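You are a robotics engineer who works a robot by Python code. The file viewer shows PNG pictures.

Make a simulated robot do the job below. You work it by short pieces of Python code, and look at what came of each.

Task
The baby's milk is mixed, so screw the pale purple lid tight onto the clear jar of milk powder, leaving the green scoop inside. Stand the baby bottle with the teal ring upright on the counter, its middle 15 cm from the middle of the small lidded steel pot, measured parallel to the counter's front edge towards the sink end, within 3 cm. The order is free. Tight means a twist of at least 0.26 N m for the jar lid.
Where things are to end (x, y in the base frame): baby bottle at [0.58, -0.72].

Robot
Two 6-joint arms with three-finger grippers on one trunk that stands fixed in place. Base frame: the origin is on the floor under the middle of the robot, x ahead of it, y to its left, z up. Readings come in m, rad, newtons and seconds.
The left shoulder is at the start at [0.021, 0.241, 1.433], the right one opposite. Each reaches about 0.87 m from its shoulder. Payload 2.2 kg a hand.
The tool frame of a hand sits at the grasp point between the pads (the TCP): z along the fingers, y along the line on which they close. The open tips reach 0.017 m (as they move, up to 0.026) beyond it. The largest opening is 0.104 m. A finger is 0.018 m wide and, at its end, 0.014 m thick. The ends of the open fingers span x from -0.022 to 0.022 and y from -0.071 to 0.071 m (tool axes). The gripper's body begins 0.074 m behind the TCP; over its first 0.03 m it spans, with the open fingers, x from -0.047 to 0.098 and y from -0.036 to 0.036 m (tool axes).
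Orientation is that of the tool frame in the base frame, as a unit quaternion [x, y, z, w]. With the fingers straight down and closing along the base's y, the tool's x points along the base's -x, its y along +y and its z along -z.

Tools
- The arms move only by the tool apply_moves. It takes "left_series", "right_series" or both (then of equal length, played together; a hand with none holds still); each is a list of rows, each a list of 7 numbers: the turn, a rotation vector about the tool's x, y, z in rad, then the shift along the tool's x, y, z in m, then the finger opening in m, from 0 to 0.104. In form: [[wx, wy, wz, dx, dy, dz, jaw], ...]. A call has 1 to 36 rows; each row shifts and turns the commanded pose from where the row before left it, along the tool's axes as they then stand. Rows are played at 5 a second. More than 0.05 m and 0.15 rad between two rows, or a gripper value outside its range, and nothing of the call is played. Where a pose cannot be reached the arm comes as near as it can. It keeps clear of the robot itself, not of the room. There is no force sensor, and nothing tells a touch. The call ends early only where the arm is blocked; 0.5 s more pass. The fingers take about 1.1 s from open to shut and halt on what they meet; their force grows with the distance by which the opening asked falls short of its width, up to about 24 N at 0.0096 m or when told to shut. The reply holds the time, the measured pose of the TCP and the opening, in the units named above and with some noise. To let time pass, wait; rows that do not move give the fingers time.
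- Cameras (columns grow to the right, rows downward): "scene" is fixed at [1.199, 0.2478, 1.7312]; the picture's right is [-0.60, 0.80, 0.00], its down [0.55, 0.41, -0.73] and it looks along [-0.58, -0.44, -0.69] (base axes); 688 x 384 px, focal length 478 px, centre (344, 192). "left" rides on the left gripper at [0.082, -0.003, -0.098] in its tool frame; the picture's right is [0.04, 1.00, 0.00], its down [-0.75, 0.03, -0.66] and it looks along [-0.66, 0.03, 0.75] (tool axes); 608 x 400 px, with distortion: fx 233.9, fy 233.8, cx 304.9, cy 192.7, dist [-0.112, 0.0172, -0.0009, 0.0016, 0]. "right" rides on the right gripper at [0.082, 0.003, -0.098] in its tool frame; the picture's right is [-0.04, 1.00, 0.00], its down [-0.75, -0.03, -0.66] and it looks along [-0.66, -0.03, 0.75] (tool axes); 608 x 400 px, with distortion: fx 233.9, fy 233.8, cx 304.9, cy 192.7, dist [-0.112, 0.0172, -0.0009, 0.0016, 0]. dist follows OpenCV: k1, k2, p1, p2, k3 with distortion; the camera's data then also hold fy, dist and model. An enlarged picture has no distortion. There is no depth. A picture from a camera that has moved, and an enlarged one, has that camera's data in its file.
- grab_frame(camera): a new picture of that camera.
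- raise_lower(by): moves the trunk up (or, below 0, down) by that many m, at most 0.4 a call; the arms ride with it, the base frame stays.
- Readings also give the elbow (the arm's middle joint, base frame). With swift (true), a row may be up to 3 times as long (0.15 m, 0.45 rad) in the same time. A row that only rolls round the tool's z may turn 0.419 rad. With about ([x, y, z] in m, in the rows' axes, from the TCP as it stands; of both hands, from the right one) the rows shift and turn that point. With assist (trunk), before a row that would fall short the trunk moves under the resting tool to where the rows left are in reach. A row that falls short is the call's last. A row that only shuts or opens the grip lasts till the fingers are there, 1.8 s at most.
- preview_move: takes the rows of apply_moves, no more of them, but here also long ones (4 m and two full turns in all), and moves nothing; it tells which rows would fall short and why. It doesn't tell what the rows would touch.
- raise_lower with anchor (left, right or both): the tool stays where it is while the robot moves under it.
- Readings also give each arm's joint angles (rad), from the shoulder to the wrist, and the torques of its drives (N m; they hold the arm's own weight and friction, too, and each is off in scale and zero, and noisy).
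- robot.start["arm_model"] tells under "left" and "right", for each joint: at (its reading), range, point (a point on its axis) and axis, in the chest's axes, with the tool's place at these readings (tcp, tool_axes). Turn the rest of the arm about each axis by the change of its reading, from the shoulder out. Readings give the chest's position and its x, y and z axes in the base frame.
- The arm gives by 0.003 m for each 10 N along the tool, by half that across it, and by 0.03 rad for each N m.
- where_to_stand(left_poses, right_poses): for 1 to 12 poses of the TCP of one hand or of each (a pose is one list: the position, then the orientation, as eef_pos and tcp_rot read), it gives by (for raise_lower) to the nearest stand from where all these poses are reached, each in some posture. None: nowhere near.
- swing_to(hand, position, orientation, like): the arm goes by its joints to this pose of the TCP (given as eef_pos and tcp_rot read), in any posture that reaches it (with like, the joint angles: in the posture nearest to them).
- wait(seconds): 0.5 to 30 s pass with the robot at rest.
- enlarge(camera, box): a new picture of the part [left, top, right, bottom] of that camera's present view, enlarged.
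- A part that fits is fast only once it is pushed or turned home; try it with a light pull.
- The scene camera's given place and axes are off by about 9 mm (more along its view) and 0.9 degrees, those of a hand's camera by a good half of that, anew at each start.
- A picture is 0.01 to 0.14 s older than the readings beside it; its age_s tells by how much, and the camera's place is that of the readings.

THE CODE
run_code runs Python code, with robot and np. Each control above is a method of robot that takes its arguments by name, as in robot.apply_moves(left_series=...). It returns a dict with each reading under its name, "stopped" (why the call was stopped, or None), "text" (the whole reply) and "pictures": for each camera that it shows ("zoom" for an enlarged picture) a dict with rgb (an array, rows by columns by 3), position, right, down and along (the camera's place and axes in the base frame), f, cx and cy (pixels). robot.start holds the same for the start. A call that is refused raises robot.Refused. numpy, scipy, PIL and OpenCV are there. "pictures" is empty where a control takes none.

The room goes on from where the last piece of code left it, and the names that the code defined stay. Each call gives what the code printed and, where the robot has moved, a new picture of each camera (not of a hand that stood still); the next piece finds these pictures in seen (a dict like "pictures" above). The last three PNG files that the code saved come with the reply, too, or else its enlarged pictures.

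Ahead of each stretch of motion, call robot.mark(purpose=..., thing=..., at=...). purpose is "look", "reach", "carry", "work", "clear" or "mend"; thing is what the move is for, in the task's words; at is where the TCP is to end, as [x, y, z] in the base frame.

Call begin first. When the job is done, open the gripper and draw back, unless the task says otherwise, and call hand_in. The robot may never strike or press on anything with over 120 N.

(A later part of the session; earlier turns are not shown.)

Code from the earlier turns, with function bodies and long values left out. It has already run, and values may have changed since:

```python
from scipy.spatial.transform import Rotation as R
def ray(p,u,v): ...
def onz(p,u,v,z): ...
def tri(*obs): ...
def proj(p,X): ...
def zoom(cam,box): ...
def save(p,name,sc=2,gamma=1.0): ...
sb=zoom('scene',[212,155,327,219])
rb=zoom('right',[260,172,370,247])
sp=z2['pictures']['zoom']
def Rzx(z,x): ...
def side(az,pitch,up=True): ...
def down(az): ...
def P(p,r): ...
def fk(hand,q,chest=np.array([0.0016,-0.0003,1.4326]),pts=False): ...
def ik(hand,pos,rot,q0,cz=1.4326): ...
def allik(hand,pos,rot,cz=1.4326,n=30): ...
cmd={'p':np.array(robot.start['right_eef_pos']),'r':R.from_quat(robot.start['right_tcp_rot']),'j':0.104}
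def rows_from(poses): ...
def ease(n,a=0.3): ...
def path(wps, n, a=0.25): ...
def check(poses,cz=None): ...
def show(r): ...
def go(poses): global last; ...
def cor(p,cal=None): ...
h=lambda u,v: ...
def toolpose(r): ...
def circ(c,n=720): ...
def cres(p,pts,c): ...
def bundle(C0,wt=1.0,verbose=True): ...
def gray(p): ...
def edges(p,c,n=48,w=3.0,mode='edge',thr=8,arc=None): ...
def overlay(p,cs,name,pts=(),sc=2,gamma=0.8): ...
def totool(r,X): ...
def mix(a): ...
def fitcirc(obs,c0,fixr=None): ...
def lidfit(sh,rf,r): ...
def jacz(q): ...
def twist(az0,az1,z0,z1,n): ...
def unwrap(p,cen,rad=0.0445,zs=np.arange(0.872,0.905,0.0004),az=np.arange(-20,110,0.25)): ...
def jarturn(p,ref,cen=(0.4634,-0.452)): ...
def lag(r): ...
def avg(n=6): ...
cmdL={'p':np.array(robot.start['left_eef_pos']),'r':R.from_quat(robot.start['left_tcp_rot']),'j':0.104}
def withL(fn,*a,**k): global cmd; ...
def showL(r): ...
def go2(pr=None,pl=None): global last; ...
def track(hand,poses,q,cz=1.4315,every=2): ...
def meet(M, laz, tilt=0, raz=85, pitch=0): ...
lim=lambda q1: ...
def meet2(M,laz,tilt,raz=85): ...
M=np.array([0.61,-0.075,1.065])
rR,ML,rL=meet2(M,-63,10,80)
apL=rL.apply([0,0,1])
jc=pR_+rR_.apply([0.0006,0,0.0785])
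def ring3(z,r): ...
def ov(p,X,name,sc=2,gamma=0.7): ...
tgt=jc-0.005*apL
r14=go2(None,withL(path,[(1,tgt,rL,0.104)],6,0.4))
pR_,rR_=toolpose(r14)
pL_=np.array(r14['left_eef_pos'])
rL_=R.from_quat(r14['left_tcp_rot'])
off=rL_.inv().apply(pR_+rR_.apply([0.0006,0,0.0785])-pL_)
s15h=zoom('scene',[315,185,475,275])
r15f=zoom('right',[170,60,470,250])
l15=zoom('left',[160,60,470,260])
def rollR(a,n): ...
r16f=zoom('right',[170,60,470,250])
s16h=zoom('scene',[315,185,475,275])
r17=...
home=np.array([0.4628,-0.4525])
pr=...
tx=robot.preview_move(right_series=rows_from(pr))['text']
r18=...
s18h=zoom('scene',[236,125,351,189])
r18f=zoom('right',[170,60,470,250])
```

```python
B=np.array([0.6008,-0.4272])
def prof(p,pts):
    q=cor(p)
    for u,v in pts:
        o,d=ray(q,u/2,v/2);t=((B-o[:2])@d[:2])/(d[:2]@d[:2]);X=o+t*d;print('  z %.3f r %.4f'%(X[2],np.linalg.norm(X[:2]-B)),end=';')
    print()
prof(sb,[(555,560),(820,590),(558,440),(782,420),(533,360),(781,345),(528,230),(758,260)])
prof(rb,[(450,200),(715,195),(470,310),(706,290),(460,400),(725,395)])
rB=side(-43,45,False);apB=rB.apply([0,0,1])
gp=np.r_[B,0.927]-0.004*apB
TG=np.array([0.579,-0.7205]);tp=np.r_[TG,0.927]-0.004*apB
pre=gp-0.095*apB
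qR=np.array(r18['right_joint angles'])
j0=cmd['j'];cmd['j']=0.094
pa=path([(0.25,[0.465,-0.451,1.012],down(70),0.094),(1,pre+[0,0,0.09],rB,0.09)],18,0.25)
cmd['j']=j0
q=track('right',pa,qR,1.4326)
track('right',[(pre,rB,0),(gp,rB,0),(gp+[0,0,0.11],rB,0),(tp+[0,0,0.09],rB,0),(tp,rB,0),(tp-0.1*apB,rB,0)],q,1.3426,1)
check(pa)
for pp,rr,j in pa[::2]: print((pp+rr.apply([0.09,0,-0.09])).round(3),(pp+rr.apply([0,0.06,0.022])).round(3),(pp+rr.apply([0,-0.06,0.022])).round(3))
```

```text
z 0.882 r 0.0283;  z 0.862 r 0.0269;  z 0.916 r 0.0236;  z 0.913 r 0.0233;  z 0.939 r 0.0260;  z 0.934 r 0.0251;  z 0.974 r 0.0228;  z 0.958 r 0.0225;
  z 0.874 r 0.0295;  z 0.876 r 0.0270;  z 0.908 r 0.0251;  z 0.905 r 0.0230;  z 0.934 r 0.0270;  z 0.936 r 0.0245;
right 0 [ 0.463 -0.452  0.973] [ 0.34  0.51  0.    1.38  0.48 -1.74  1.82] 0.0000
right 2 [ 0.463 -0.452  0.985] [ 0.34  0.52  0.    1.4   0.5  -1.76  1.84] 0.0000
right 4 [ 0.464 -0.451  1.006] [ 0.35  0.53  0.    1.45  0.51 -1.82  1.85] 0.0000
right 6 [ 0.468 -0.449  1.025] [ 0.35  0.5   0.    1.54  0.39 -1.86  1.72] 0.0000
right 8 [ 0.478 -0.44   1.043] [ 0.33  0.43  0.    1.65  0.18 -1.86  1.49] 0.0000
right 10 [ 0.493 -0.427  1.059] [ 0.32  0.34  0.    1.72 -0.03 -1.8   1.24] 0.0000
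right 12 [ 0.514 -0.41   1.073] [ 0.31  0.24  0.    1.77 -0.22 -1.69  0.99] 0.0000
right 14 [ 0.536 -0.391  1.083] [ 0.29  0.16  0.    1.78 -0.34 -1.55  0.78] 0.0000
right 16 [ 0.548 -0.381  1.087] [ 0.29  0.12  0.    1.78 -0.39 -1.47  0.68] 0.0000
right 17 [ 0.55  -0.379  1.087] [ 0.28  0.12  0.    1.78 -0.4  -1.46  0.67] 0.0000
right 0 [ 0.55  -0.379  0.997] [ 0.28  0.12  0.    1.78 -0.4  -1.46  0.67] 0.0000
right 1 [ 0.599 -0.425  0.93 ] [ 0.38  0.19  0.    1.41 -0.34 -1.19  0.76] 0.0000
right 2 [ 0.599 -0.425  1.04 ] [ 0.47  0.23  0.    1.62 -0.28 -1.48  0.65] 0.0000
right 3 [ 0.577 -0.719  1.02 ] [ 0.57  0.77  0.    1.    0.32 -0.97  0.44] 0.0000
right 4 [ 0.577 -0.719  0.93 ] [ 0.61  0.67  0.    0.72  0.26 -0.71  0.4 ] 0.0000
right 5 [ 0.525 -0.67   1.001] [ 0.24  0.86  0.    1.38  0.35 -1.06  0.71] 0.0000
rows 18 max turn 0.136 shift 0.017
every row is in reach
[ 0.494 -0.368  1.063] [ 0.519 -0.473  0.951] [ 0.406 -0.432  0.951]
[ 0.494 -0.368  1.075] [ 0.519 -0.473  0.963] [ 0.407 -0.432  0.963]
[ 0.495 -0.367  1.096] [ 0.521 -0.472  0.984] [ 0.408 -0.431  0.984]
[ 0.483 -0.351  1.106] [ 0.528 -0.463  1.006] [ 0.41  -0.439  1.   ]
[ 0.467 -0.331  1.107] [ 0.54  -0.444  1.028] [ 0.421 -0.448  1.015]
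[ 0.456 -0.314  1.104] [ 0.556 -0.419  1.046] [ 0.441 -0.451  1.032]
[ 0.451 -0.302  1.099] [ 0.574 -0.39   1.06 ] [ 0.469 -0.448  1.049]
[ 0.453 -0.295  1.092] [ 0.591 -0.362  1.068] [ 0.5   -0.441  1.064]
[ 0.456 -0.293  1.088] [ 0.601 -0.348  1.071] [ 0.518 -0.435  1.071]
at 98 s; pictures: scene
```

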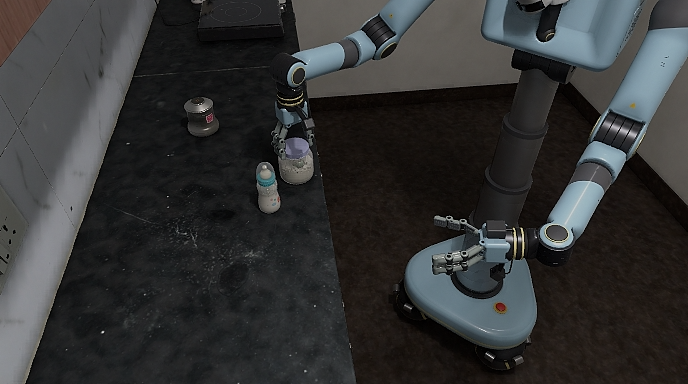

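```python
gp=np.r_[B,0.922]-0.004*apB;pre=gp-0.095*apB
robot.mark(purpose='clear',thing='pale purple lid',at=[0.465,-0.451,1.012])
op=(cmd['p'].copy(),cmd['r'],0.094);cmd['j']=0.094
pa=path([(0.25,[0.465,-0.451,1.012],down(70),0.094),(1,pre+[0,0,0.09],rB,0.086)],18,0.25)
r19=go([op]+pa[:5])
robot.mark(purpose='reach',thing='baby bottle',at=gp.tolist())
r19=go(pa[5:])
r20=robot.raise_lower(by=-0.09);last=r20
cmd['p']=cmd['p']+[0,0,-0.09];cmdL['p']=cmdL['p']+[0,0,-0.09];show(r20);showL(r20)
r20f=zoom('right',[170,20,470,250]); save(r20f,'b.png',2,0.9)
s20=zoom('scene',[215,120,360,215]);save(s20,'a.png',2,0.8)
```

```text
t 99.5 pos [0.4642, -0.452, 1.0064] dp [-0.0002 -0.0006  0.0004] drot [-0.0018  0.0061  0.0009] az 70.1 w 0.0946 stopped None
   q [0.361, 0.534, 0.0, 1.445, 0.511, -1.824, 1.854] tau [16.59, 9.46, -0.43, 5.54, 0.01, 0.1, -0.09] chest [0.0012, 0.0004, 1.4327]
t 103.0 pos [0.5497, -0.3789, 1.0828] dp [0.0001 0.0006 0.0008] drot [-0.0026  0.0035 -0.0002] az 137.2 w 0.086 stopped None
   q [0.284, 0.115, 0.0, 1.773, -0.4, -1.452, 0.674] tau [16.06, 2.81, -0.2, 7.33, -0.55, 1.05, 0.03] chest [0.0011, 0.0005, 1.4327]
t 104.6 pos [0.5491, -0.3789, 0.9927] dp [-0.0005  0.0006  0.0007] drot [-0.0022 -0.0007  0.001 ] az 137.1 w 0.086 stopped None
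   q [0.288, 0.115, 0.0, 1.778, -0.4, -1.45, 0.675] tau [16.07, 2.88, -0.61, 6.59, -0.72, 1.06, 0.02] chest [0.0033, -0.0004, 1.3423]
  L pos [0.564, 0.033, 0.9153] dp [-0.0002  0.0019  0.0006] drot [-0.0032  0.003   0.0002] w 0.1038 q [0.326, -0.044, 0.0, 1.105, 1.436, -1.059, -1.735] tau [8.13, -2.76, 0.66, 6.21, 1.42, 0.14, -0.03]
at 105 s; pictures: scene, right, left, b.png, a.png
```

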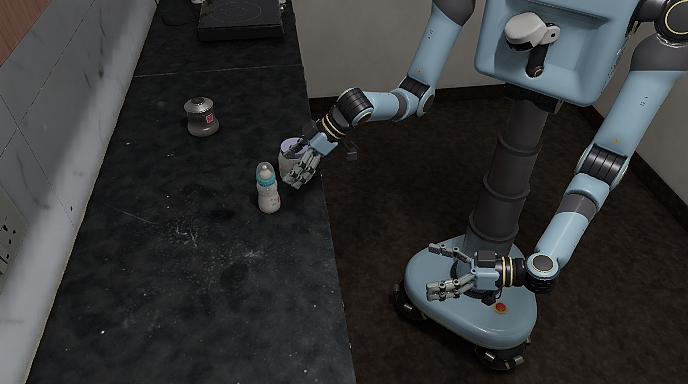

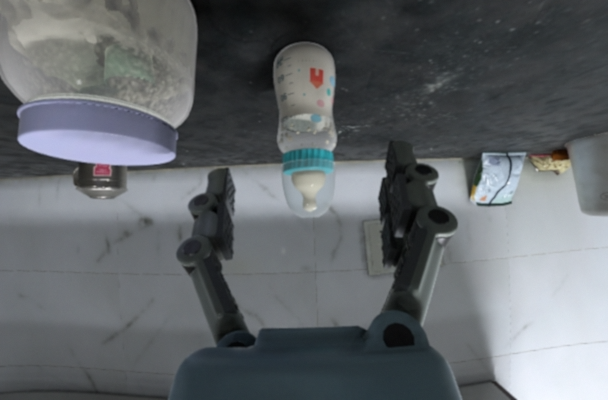

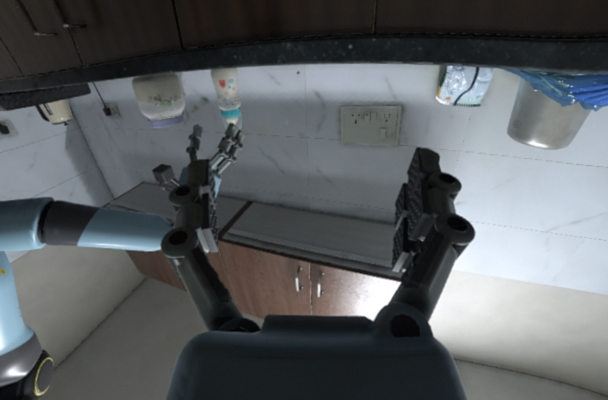

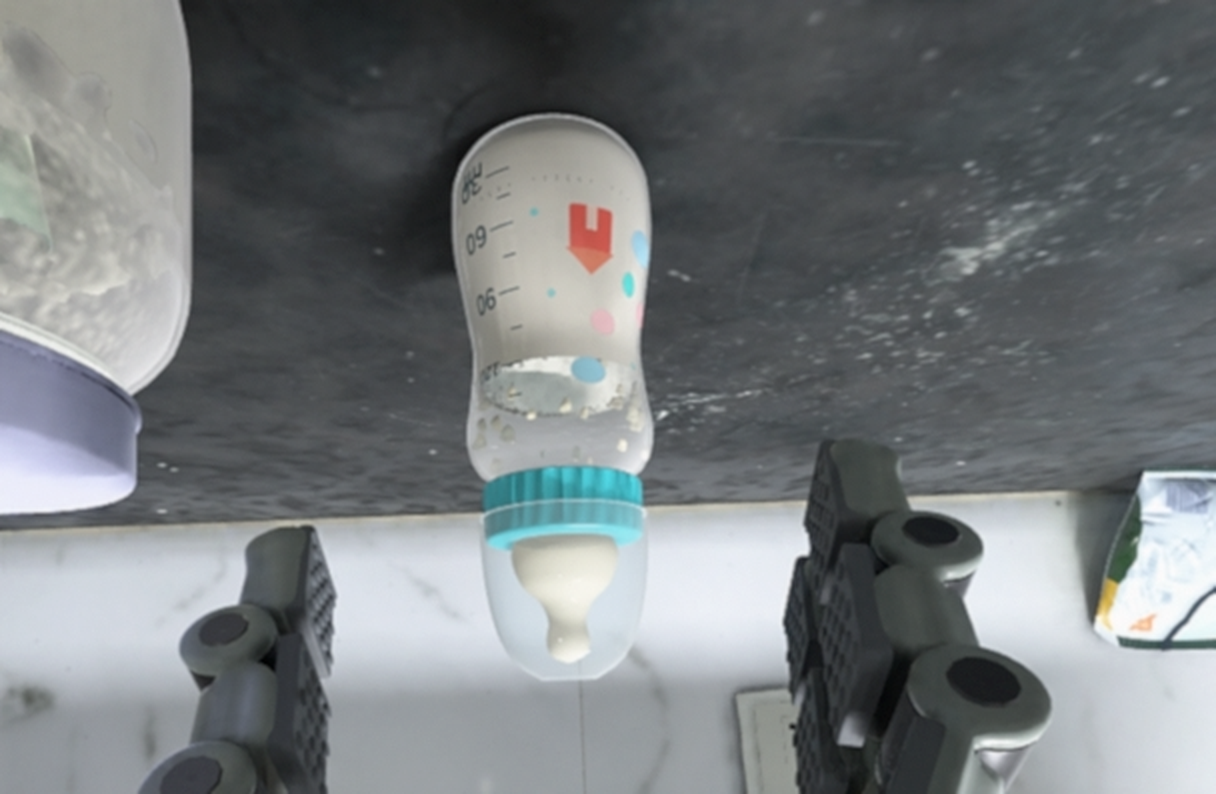

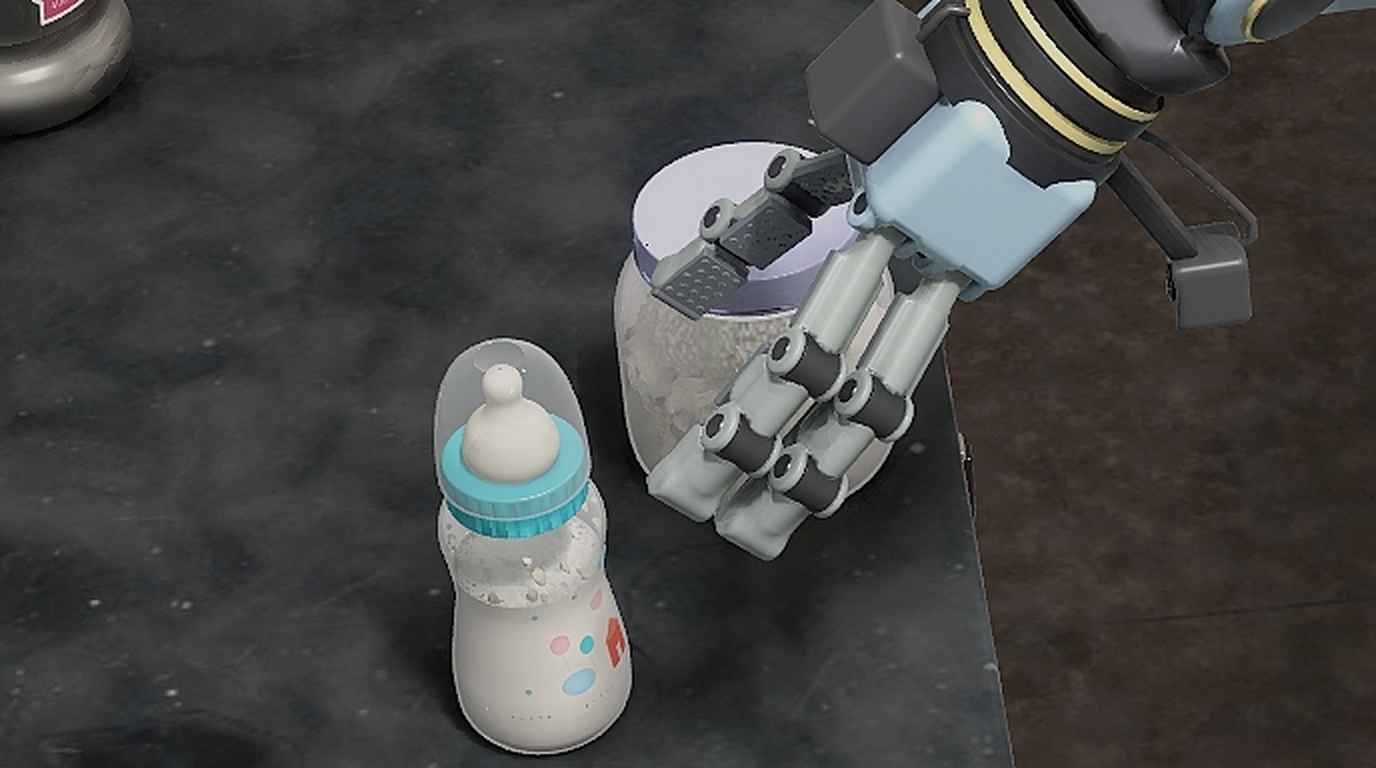

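```python
prof(r20f,[(452,200),(652,195),(472,350),(641,345),(467,430),(654,425),(484,490),(642,485)])
ps=path([(1,gp,rB,0.076)],8,0.35)
tx=robot.preview_move(right_series=rows_from(ps))['text'];print(tx)
r21=go(ps)
s21=zoom('scene',[215,135,360,225]);save(s21,'a.png',2,0.8)
r21f=zoom('right',[170,40,470,290]); save(r21f,'b.png',2,0.9)
```

```text
z 0.866 r 0.0277;  z 0.868 r 0.0292;  z 0.910 r 0.0235;  z 0.911 r 0.0239;  z 0.933 r 0.0257;  z 0.934 r 0.0263;  z 0.949 r 0.0216;  z 0.950 r 0.0221;
every row is in reach
t 107.6 pos [0.5984, -0.4259, 0.9241] dp [-0.0003 -0.0006 -0.0007] drot [ 0.0022 -0.0024  0.0049] az 137.1 w 0.0764 stopped None
   q [0.38, 0.197, 0.0, 1.408, -0.333, -1.183, 0.766] tau [18.85, 4.94, -0.48, 7.25, -0.56, 0.87, -0.1] chest [0.0036, -0.0005, 1.3423]
at 108 s; pictures: scene, right, a.png, b.png
```

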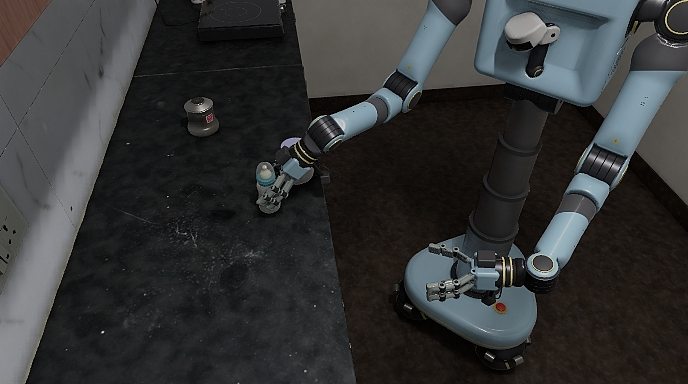

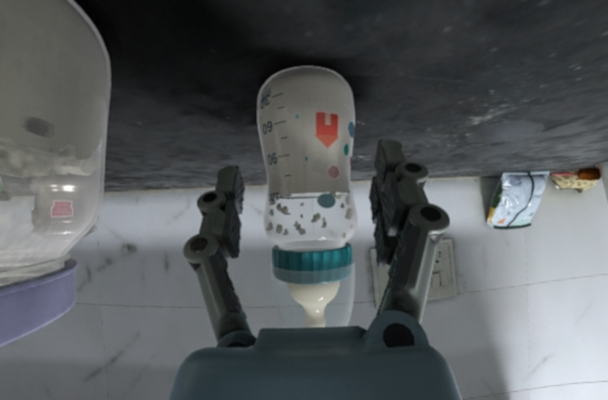

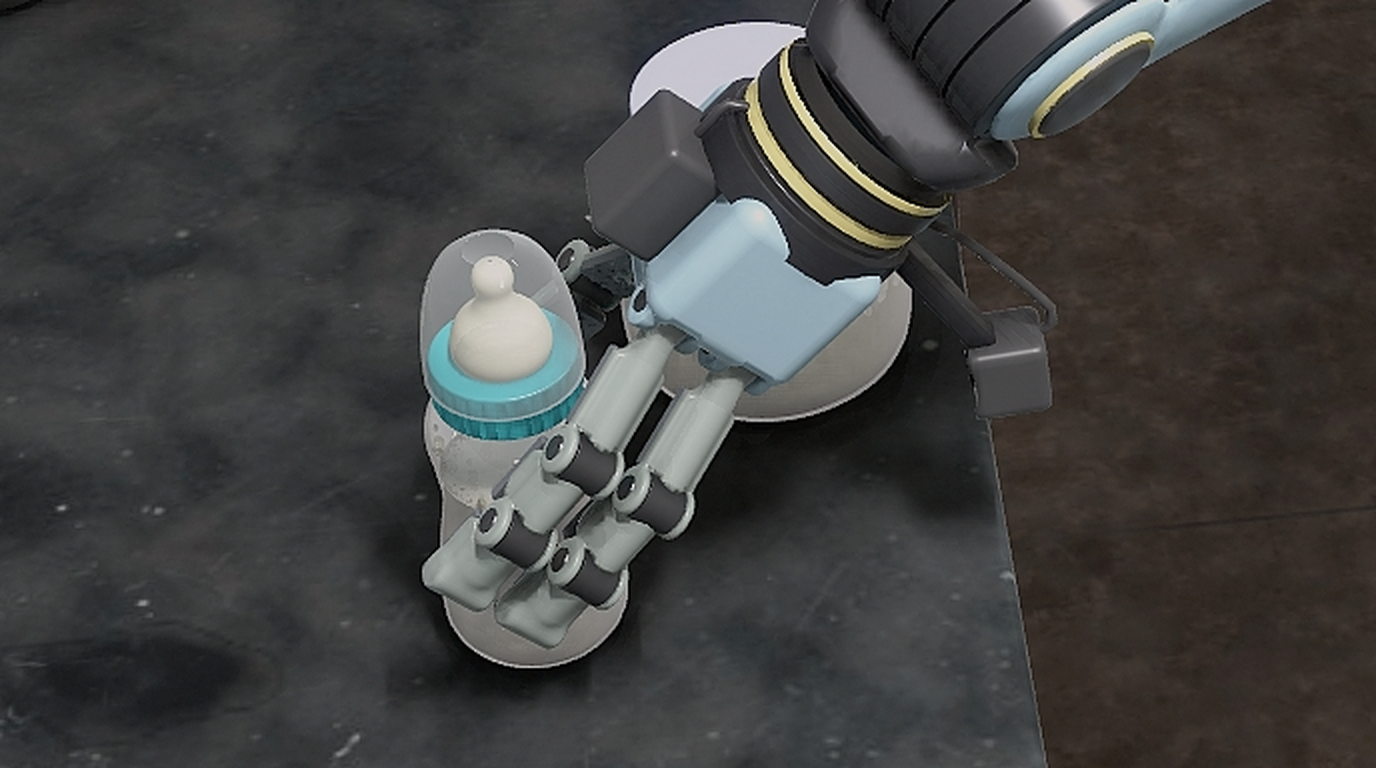

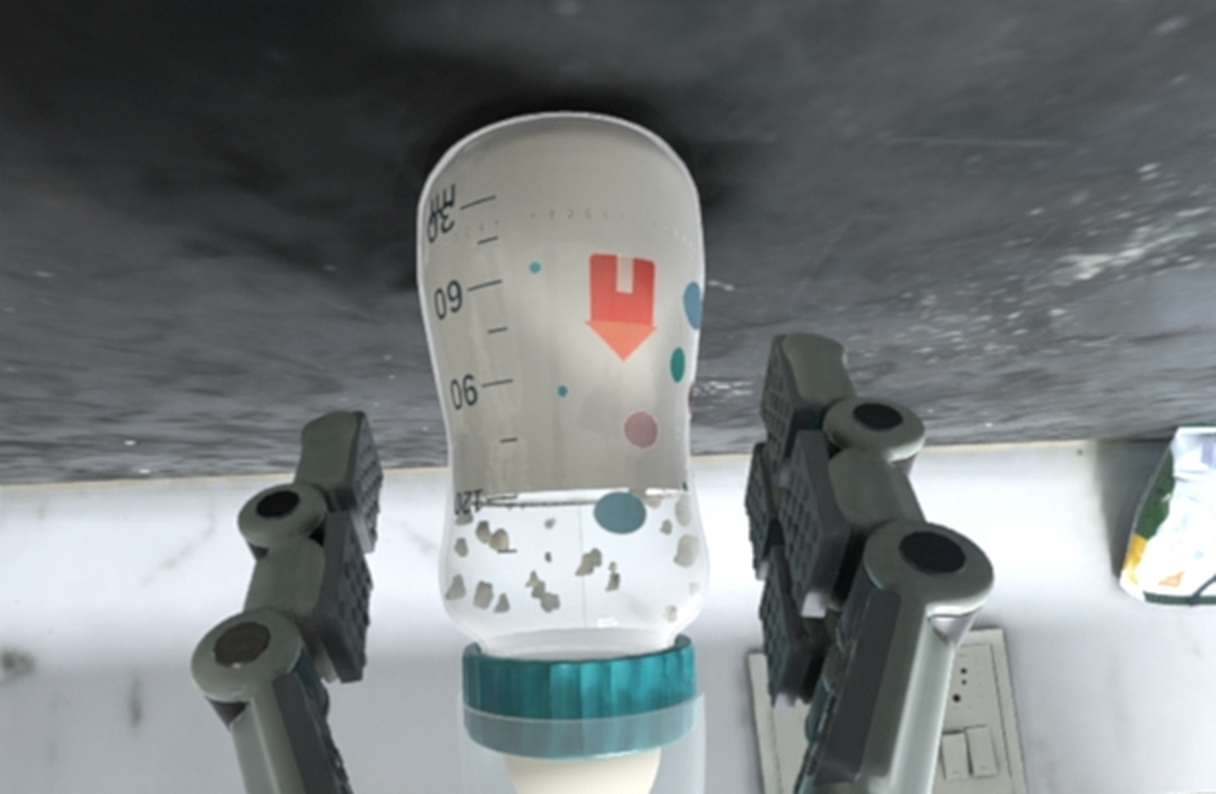

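```python
r22=go([(cmd['p'].copy(),rB,0.039)])
tp=np.r_[TG,0.922]-0.004*apB
def lerp(a): return gp*(1-a)+tp*a
pc=path([(0.22,lerp(0.0)+[0.004,0,0.075],rB,0.039),(0.36,lerp(0.13)+[0.012,0,0.105],rB,0.039),(0.62,lerp(0.70)+[0.008,0,0.10],rB,0.039),(0.82,lerp(0.985)+[0,0,0.045],rB,0.039),(1,tp+[0,0,0.003],rB,0.039)],26,0.2)
check(pc)
Jc=np.array([0.4634,-0.452])
for p,r,j in pc:
    pts=p+r.apply([[0.105,0,-0.085],[0.085,0,-0.075],[0.03,-0.036,-0.074],[0.009,-0.05,0]]);d=np.linalg.norm(pts[:,:2]-Jc,axis=1)
    print(p.round(3),'dist to jar axis',d.round(3),'z',pts[:,2].round(3))
r22f=zoom('right',[170,40,470,290]); save(r22f,'b.png',2,0.9)
```

```text
t 108.9 pos [0.5987, -0.4267, 0.9247] dp [-0.     -0.0014 -0.0001] drot [ 0.0036 -0.001   0.0029] az 137.0 w 0.0493 stopped None
   q [0.38, 0.197, 0.0, 1.405, -0.333, -1.182, 0.768] tau [16.81, 4.85, -0.47, 7.74, -0.57, 0.83, -0.04] chest [0.0036, -0.0005, 1.3423]
rows 26 max turn 0.000 shift 0.036
every row is in reach
[ 0.599 -0.425  0.927] dist to jar axis [0.124 0.116 0.076 0.097] z [0.913 0.92  0.958 0.92 ]
[ 0.599 -0.425  0.932] dist to jar axis [0.124 0.117 0.076 0.097] z [0.918 0.925 0.964 0.926]
[ 0.599 -0.425  0.942] dist to jar axis [0.124 0.117 0.076 0.097] z [0.928 0.935 0.973 0.935]
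[ 0.6   -0.425  0.954] dist to jar axis [0.124 0.117 0.077 0.098] z [0.94  0.947 0.985 0.948]
[ 0.6   -0.425  0.969] dist to jar axis [0.125 0.117 0.077 0.098] z [0.954 0.962 1.    0.962]
[ 0.601 -0.425  0.984] dist to jar axis [0.125 0.118 0.078 0.099] z [0.97  0.977 1.015 0.978]
[ 0.603 -0.425  0.998] dist to jar axis [0.125 0.118 0.079 0.101] z [0.983 0.991 1.029 0.991]
[ 0.604 -0.43   1.011] dist to jar axis [0.122 0.115 0.078 0.103] z [0.997 1.004 1.042 1.005]
[ 0.607 -0.444  1.024] dist to jar axis [0.109 0.105 0.072 0.107] z [1.009 1.017 1.055 1.017]
[ 0.608 -0.462  1.03 ] dist to jar axis [0.094 0.091 0.068 0.114] z [1.016 1.023 1.061 1.023]
[ 0.607 -0.484  1.03 ] dist to jar axis [0.075 0.076 0.066 0.123] z [1.016 1.023 1.061 1.023]
[ 0.605 -0.515  1.029] dist to jar axis [0.052 0.06  0.074 0.14 ] z [1.015 1.022 1.06  1.023]
[ 0.601 -0.55   1.028] dist to jar axis [0.04  0.059 0.095 0.164] z [1.014 1.021 1.059 1.022]
[ 0.597 -0.586  1.027] dist to jar axis [0.055 0.076 0.123 0.191] z [1.013 1.02  1.058 1.021]
[ 0.593 -0.617  1.026] dist to jar axis [0.08  0.1   0.151 0.218] z [1.012 1.019 1.057 1.019]
[ 0.59  -0.643  1.023] dist to jar axis [0.103 0.122 0.174 0.24 ] z [1.008 1.015 1.054 1.016]
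[ 0.585 -0.669  1.012] dist to jar axis [0.128 0.146 0.198 0.263] z [0.997 1.005 1.043 1.005]
[ 0.581 -0.693  0.996] dist to jar axis [0.151 0.168 0.221 0.285] z [0.981 0.989 1.027 0.989]
[ 0.578 -0.71   0.979] dist to jar axis [0.167 0.183 0.237 0.3  ] z [0.965 0.972 1.01  0.973]
[ 0.577 -0.715  0.966] dist to jar axis [0.172 0.188 0.242 0.305] z [0.952 0.959 0.997 0.959]
[ 0.577 -0.717  0.954] dist to jar axis [0.174 0.19  0.243 0.306] z [0.94  0.947 0.985 0.948]
[ 0.577 -0.718  0.944] dist to jar axis [0.175 0.191 0.244 0.307] z [0.93  0.937 0.975 0.938]
[ 0.577 -0.718  0.937] dist to jar axis [0.175 0.192 0.245 0.308] z [0.923 0.93  0.968 0.931]
[ 0.577 -0.719  0.932] dist to jar axis [0.176 0.192 0.245 0.308] z [0.918 0.925 0.963 0.925]
[ 0.577 -0.719  0.929] dist to jar axis [0.176 0.192 0.245 0.308] z [0.915 0.922 0.96  0.922]
[ 0.577 -0.719  0.928] dist to jar axis [0.176 0.192 0.245 0.308] z [0.914 0.921 0.959 0.921]
at 110 s; pictures: scene, right, b.png
```

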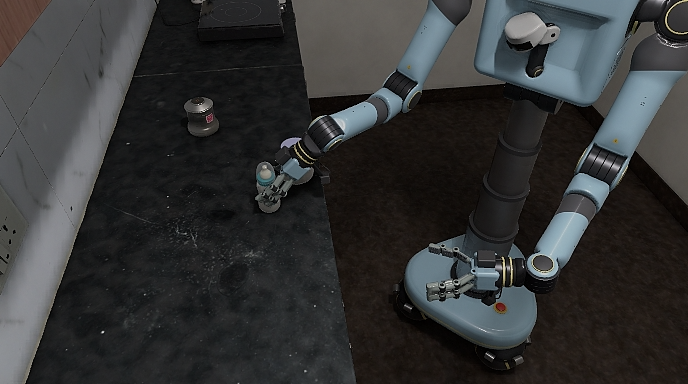

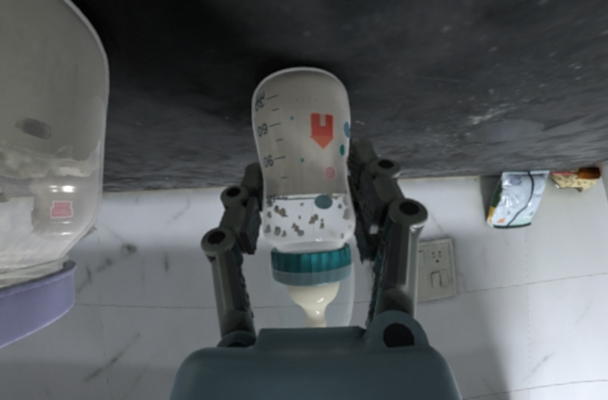

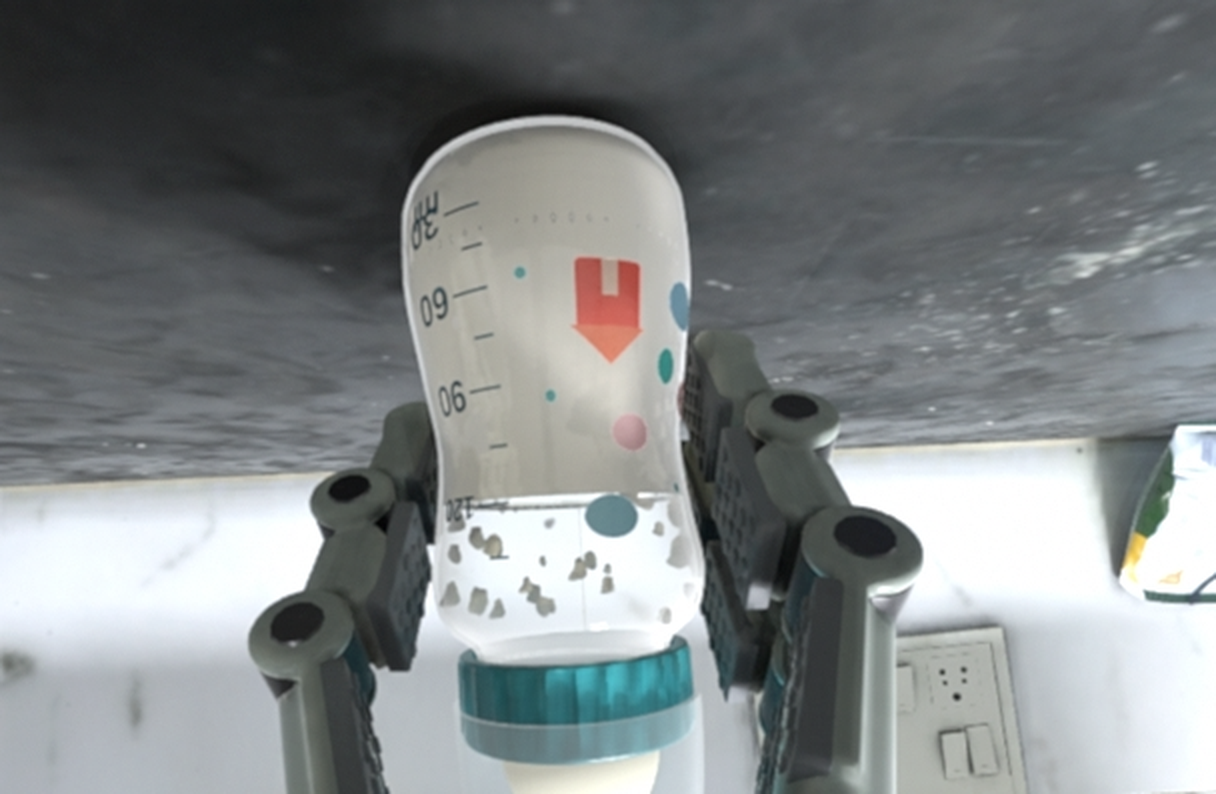

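```python
robot.mark(purpose='carry',thing='baby bottle',at=tp.tolist())
# take out the 1.3 degree lean on the way (foot towards tool +y)
ax=np.cross([0,0,-1],rB.apply([0,1,0]));rB2=R.from_rotvec(ax*np.radians(1.3))*rB
pc=path([(0.22,lerp(0.0)+[0.004,0,0.075],rB,0.039),(0.36,lerp(0.13)+[0.012,0,0.105],rB,0.039),(0.62,lerp(0.70)+[0.008,0,0.10],rB2,0.039),(0.82,lerp(0.985)+[0,0,0.045],rB2,0.039),(1,tp+[0,0,0.003],rB2,0.039)],26,0.2)
r23=go(pc)
r23f=zoom('right',[170,40,470,290]); save(r23f,'b.png',2,0.8)
s23=zoom('scene',[150,85,275,165]);save(s23,'a.png',2,0.7)
```

```text
t 115.1 pos [0.5781, -0.7188, 0.9268] dp [ 0.0012 -0.0002 -0.001 ] drot [-0.0009  0.0009  0.0056] az 136.1 w 0.0493 stopped None
   q [0.602, 0.682, 0.0, 0.731, 0.3, -0.703, 0.394] tau [19.23, 14.58, -0.26, 7.4, -0.25, 1.46, -0.03] chest [0.0037, -0.0009, 1.3423]
at 116 s; pictures: scene, right, b.png, a.png
```

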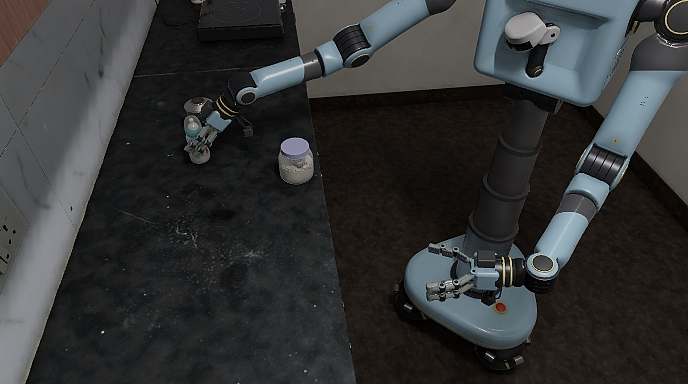

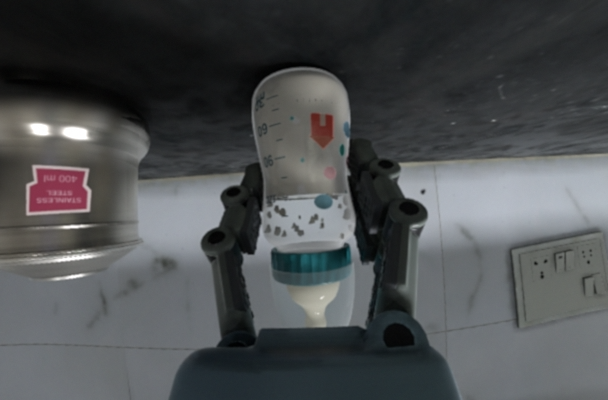

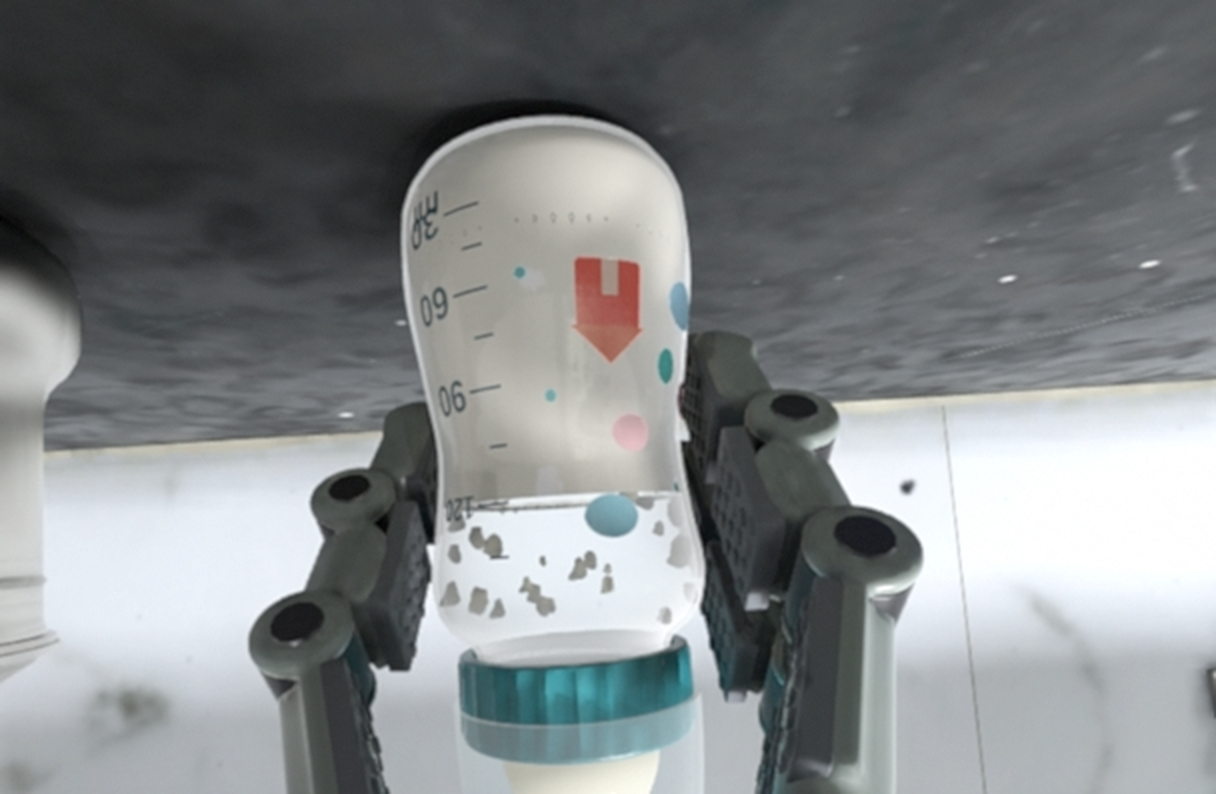

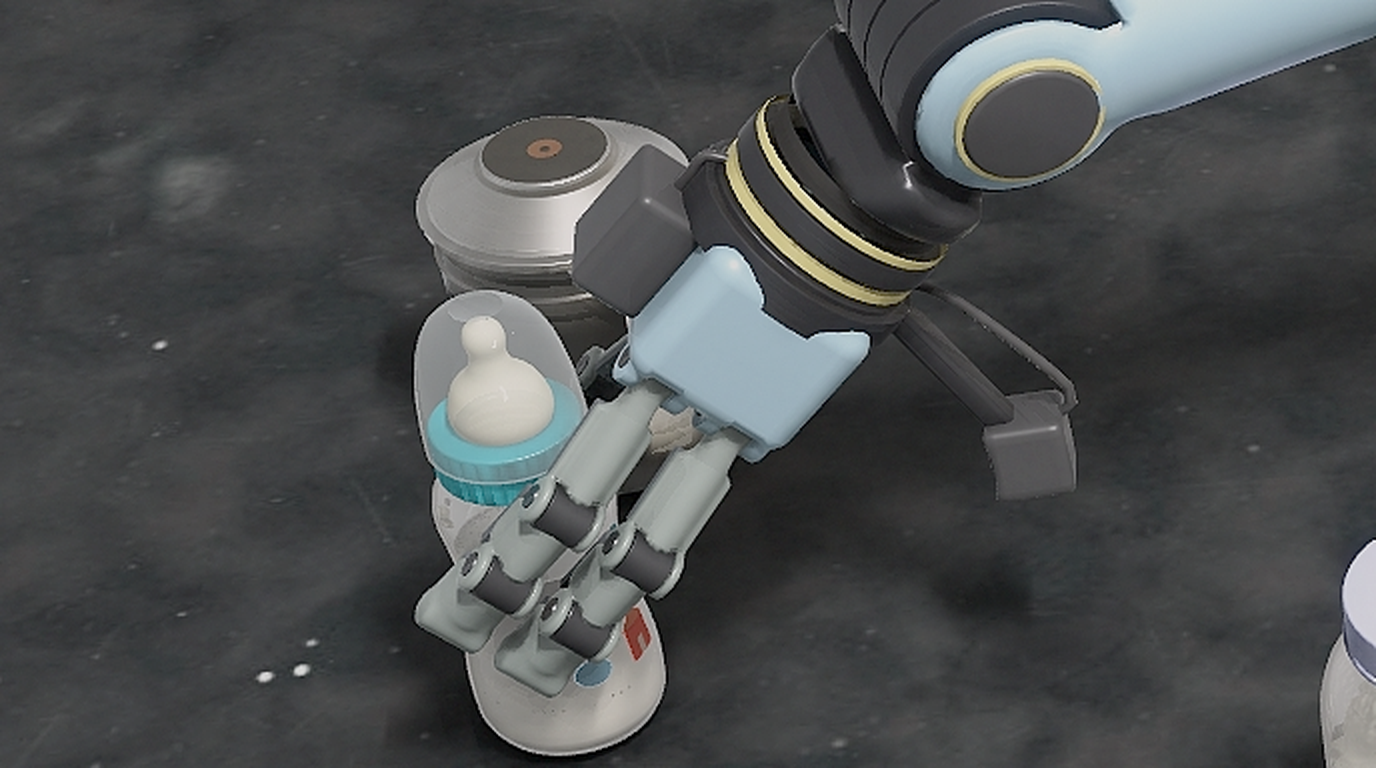

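```python
pd=tp+[0,0,-0.0008]
r24=go([((cmd['p']+pd)/2,rB2,0.039),(pd,rB2,0.039)])
if not r24['stopped']:
    end=pd-0.13*apB+[0,0,0.025]
    robot.mark(purpose='clear',thing='baby bottle',at=end.tolist())
    op=[(pd,rB2,0.056),(pd,rB2,0.078)];cmd['j']=0.078
    ps=op+path([(0.5,pd-0.065*apB,rB2,0.084),(1,end,rB2,0.104)],9,0.3)
    r25=go(ps)
s25=zoom('scene',[150,85,275,170]);save(s25,'a.png',2,0.7)
r25f=zoom('right',[0,0,420,260]); save(r25f,'b.png',2,0.8)
s25j=zoom('scene',[236,125,351,189]);save(s25j,'c.png',2,0.8)
```

```text
t 116.4 pos [0.5771, -0.7195, 0.9241] dp [ 0.0002 -0.0009  0.0001] drot [-0.0004 -0.0001  0.0032] az 135.9 w 0.0493 stopped None
   q [0.606, 0.679, 0.0, 0.717, 0.298, -0.693, 0.391] tau [18.51, 14.42, -0.15, 6.28, -0.16, 1.35, -0.03] chest [0.0035, -0.0007, 1.3423]
t 119.7 pos [0.5088, -0.6555, 1.0412] dp [-0.0009  0.0004  0.0002] drot [ 0.0034  0.0053 -0.0003] az 135.8 w 0.1021 stopped None
   q [0.168, 0.99, 0.0, 1.562, 0.45, -1.141, 0.833] tau [13.4, 17.55, -0.82, 3.62, -0.58, 0.85, -0.1] chest [0.0035, -0.0006, 1.3423]
at 120 s; pictures: scene, right, a.png, b.png, c.png
```

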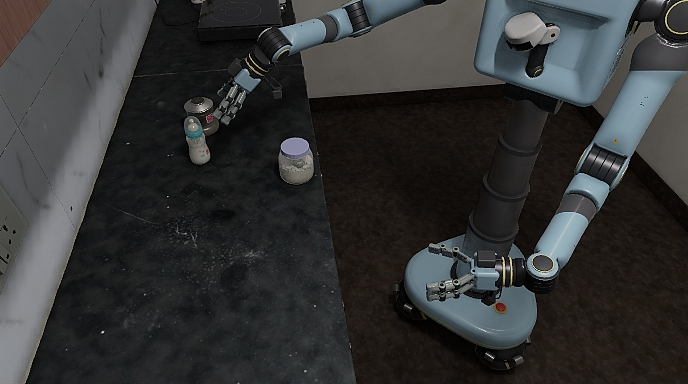

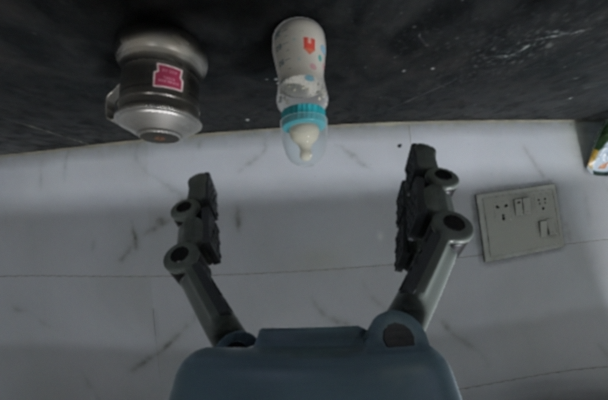

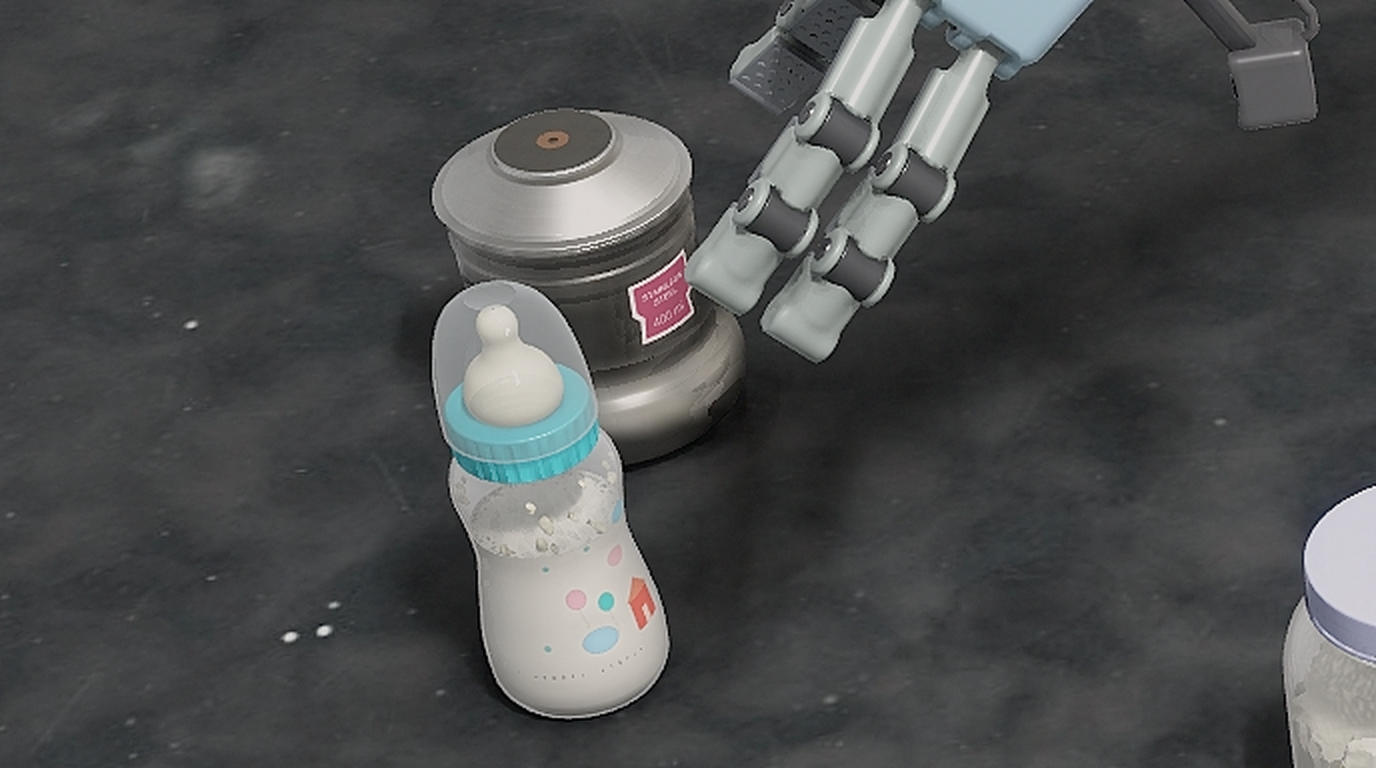

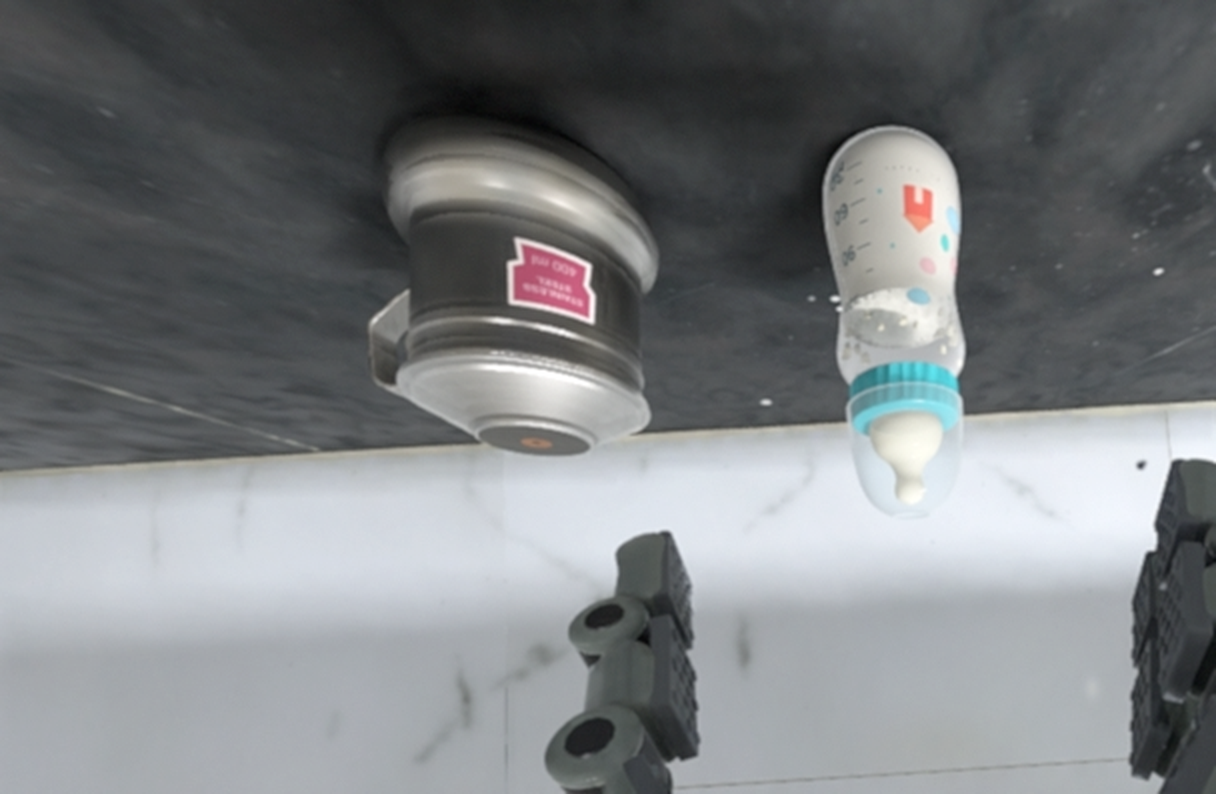

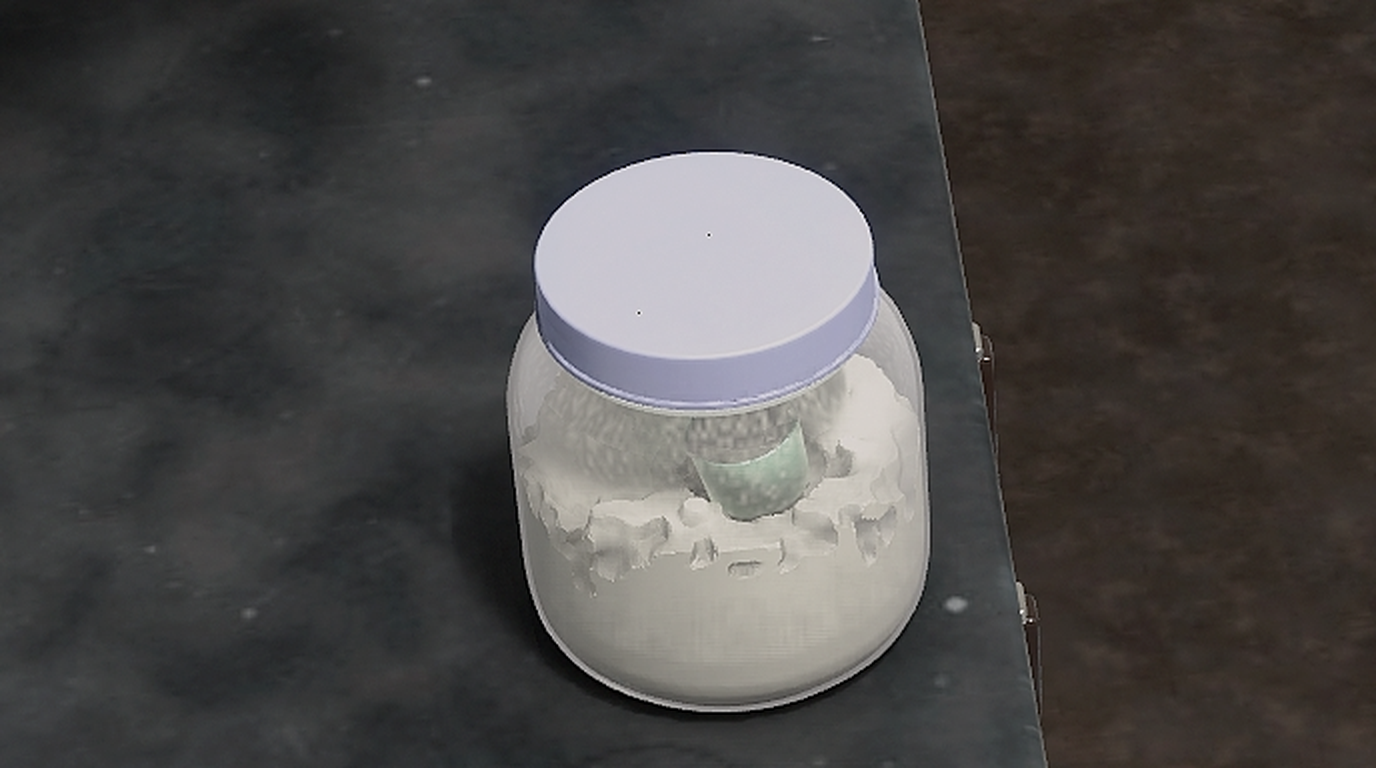

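```python
b,e=tri((cor(s25),489/2,296/2),(cor(r25f),911/2,514/2));p,e2=tri((cor(s25),553/2,140/2),(cor(r25f),536/2,443/2))
print('bottle top',b,e,'pot',p,e2)
d=(b-p)[:2];u=np.array([1,1])/2**.5;print('along edge',d@u,'across',d@[u[0],-u[1]])
print('pot moved (scene only)',onz(cor(s25),553/2,140/2,0.9624)-onz(cor(sp),296,117,0.9624))
```

```text
bottle top [ 0.5769 -0.7208  1.0018] [0.0007777862922913005, 0.0007777862922912454] pot [ 0.4717 -0.825   0.9634] [0.0007953143378080248, 0.0007953143378079632]
along edge 0.14801090897225885 across 0.0006953189667049843
pot moved (scene only) [-0.      0.0003  0.    ]
at 120 s; pictures: none, as the robot has not moved
```

Request:
hand_in()

```text
Handed in.
```

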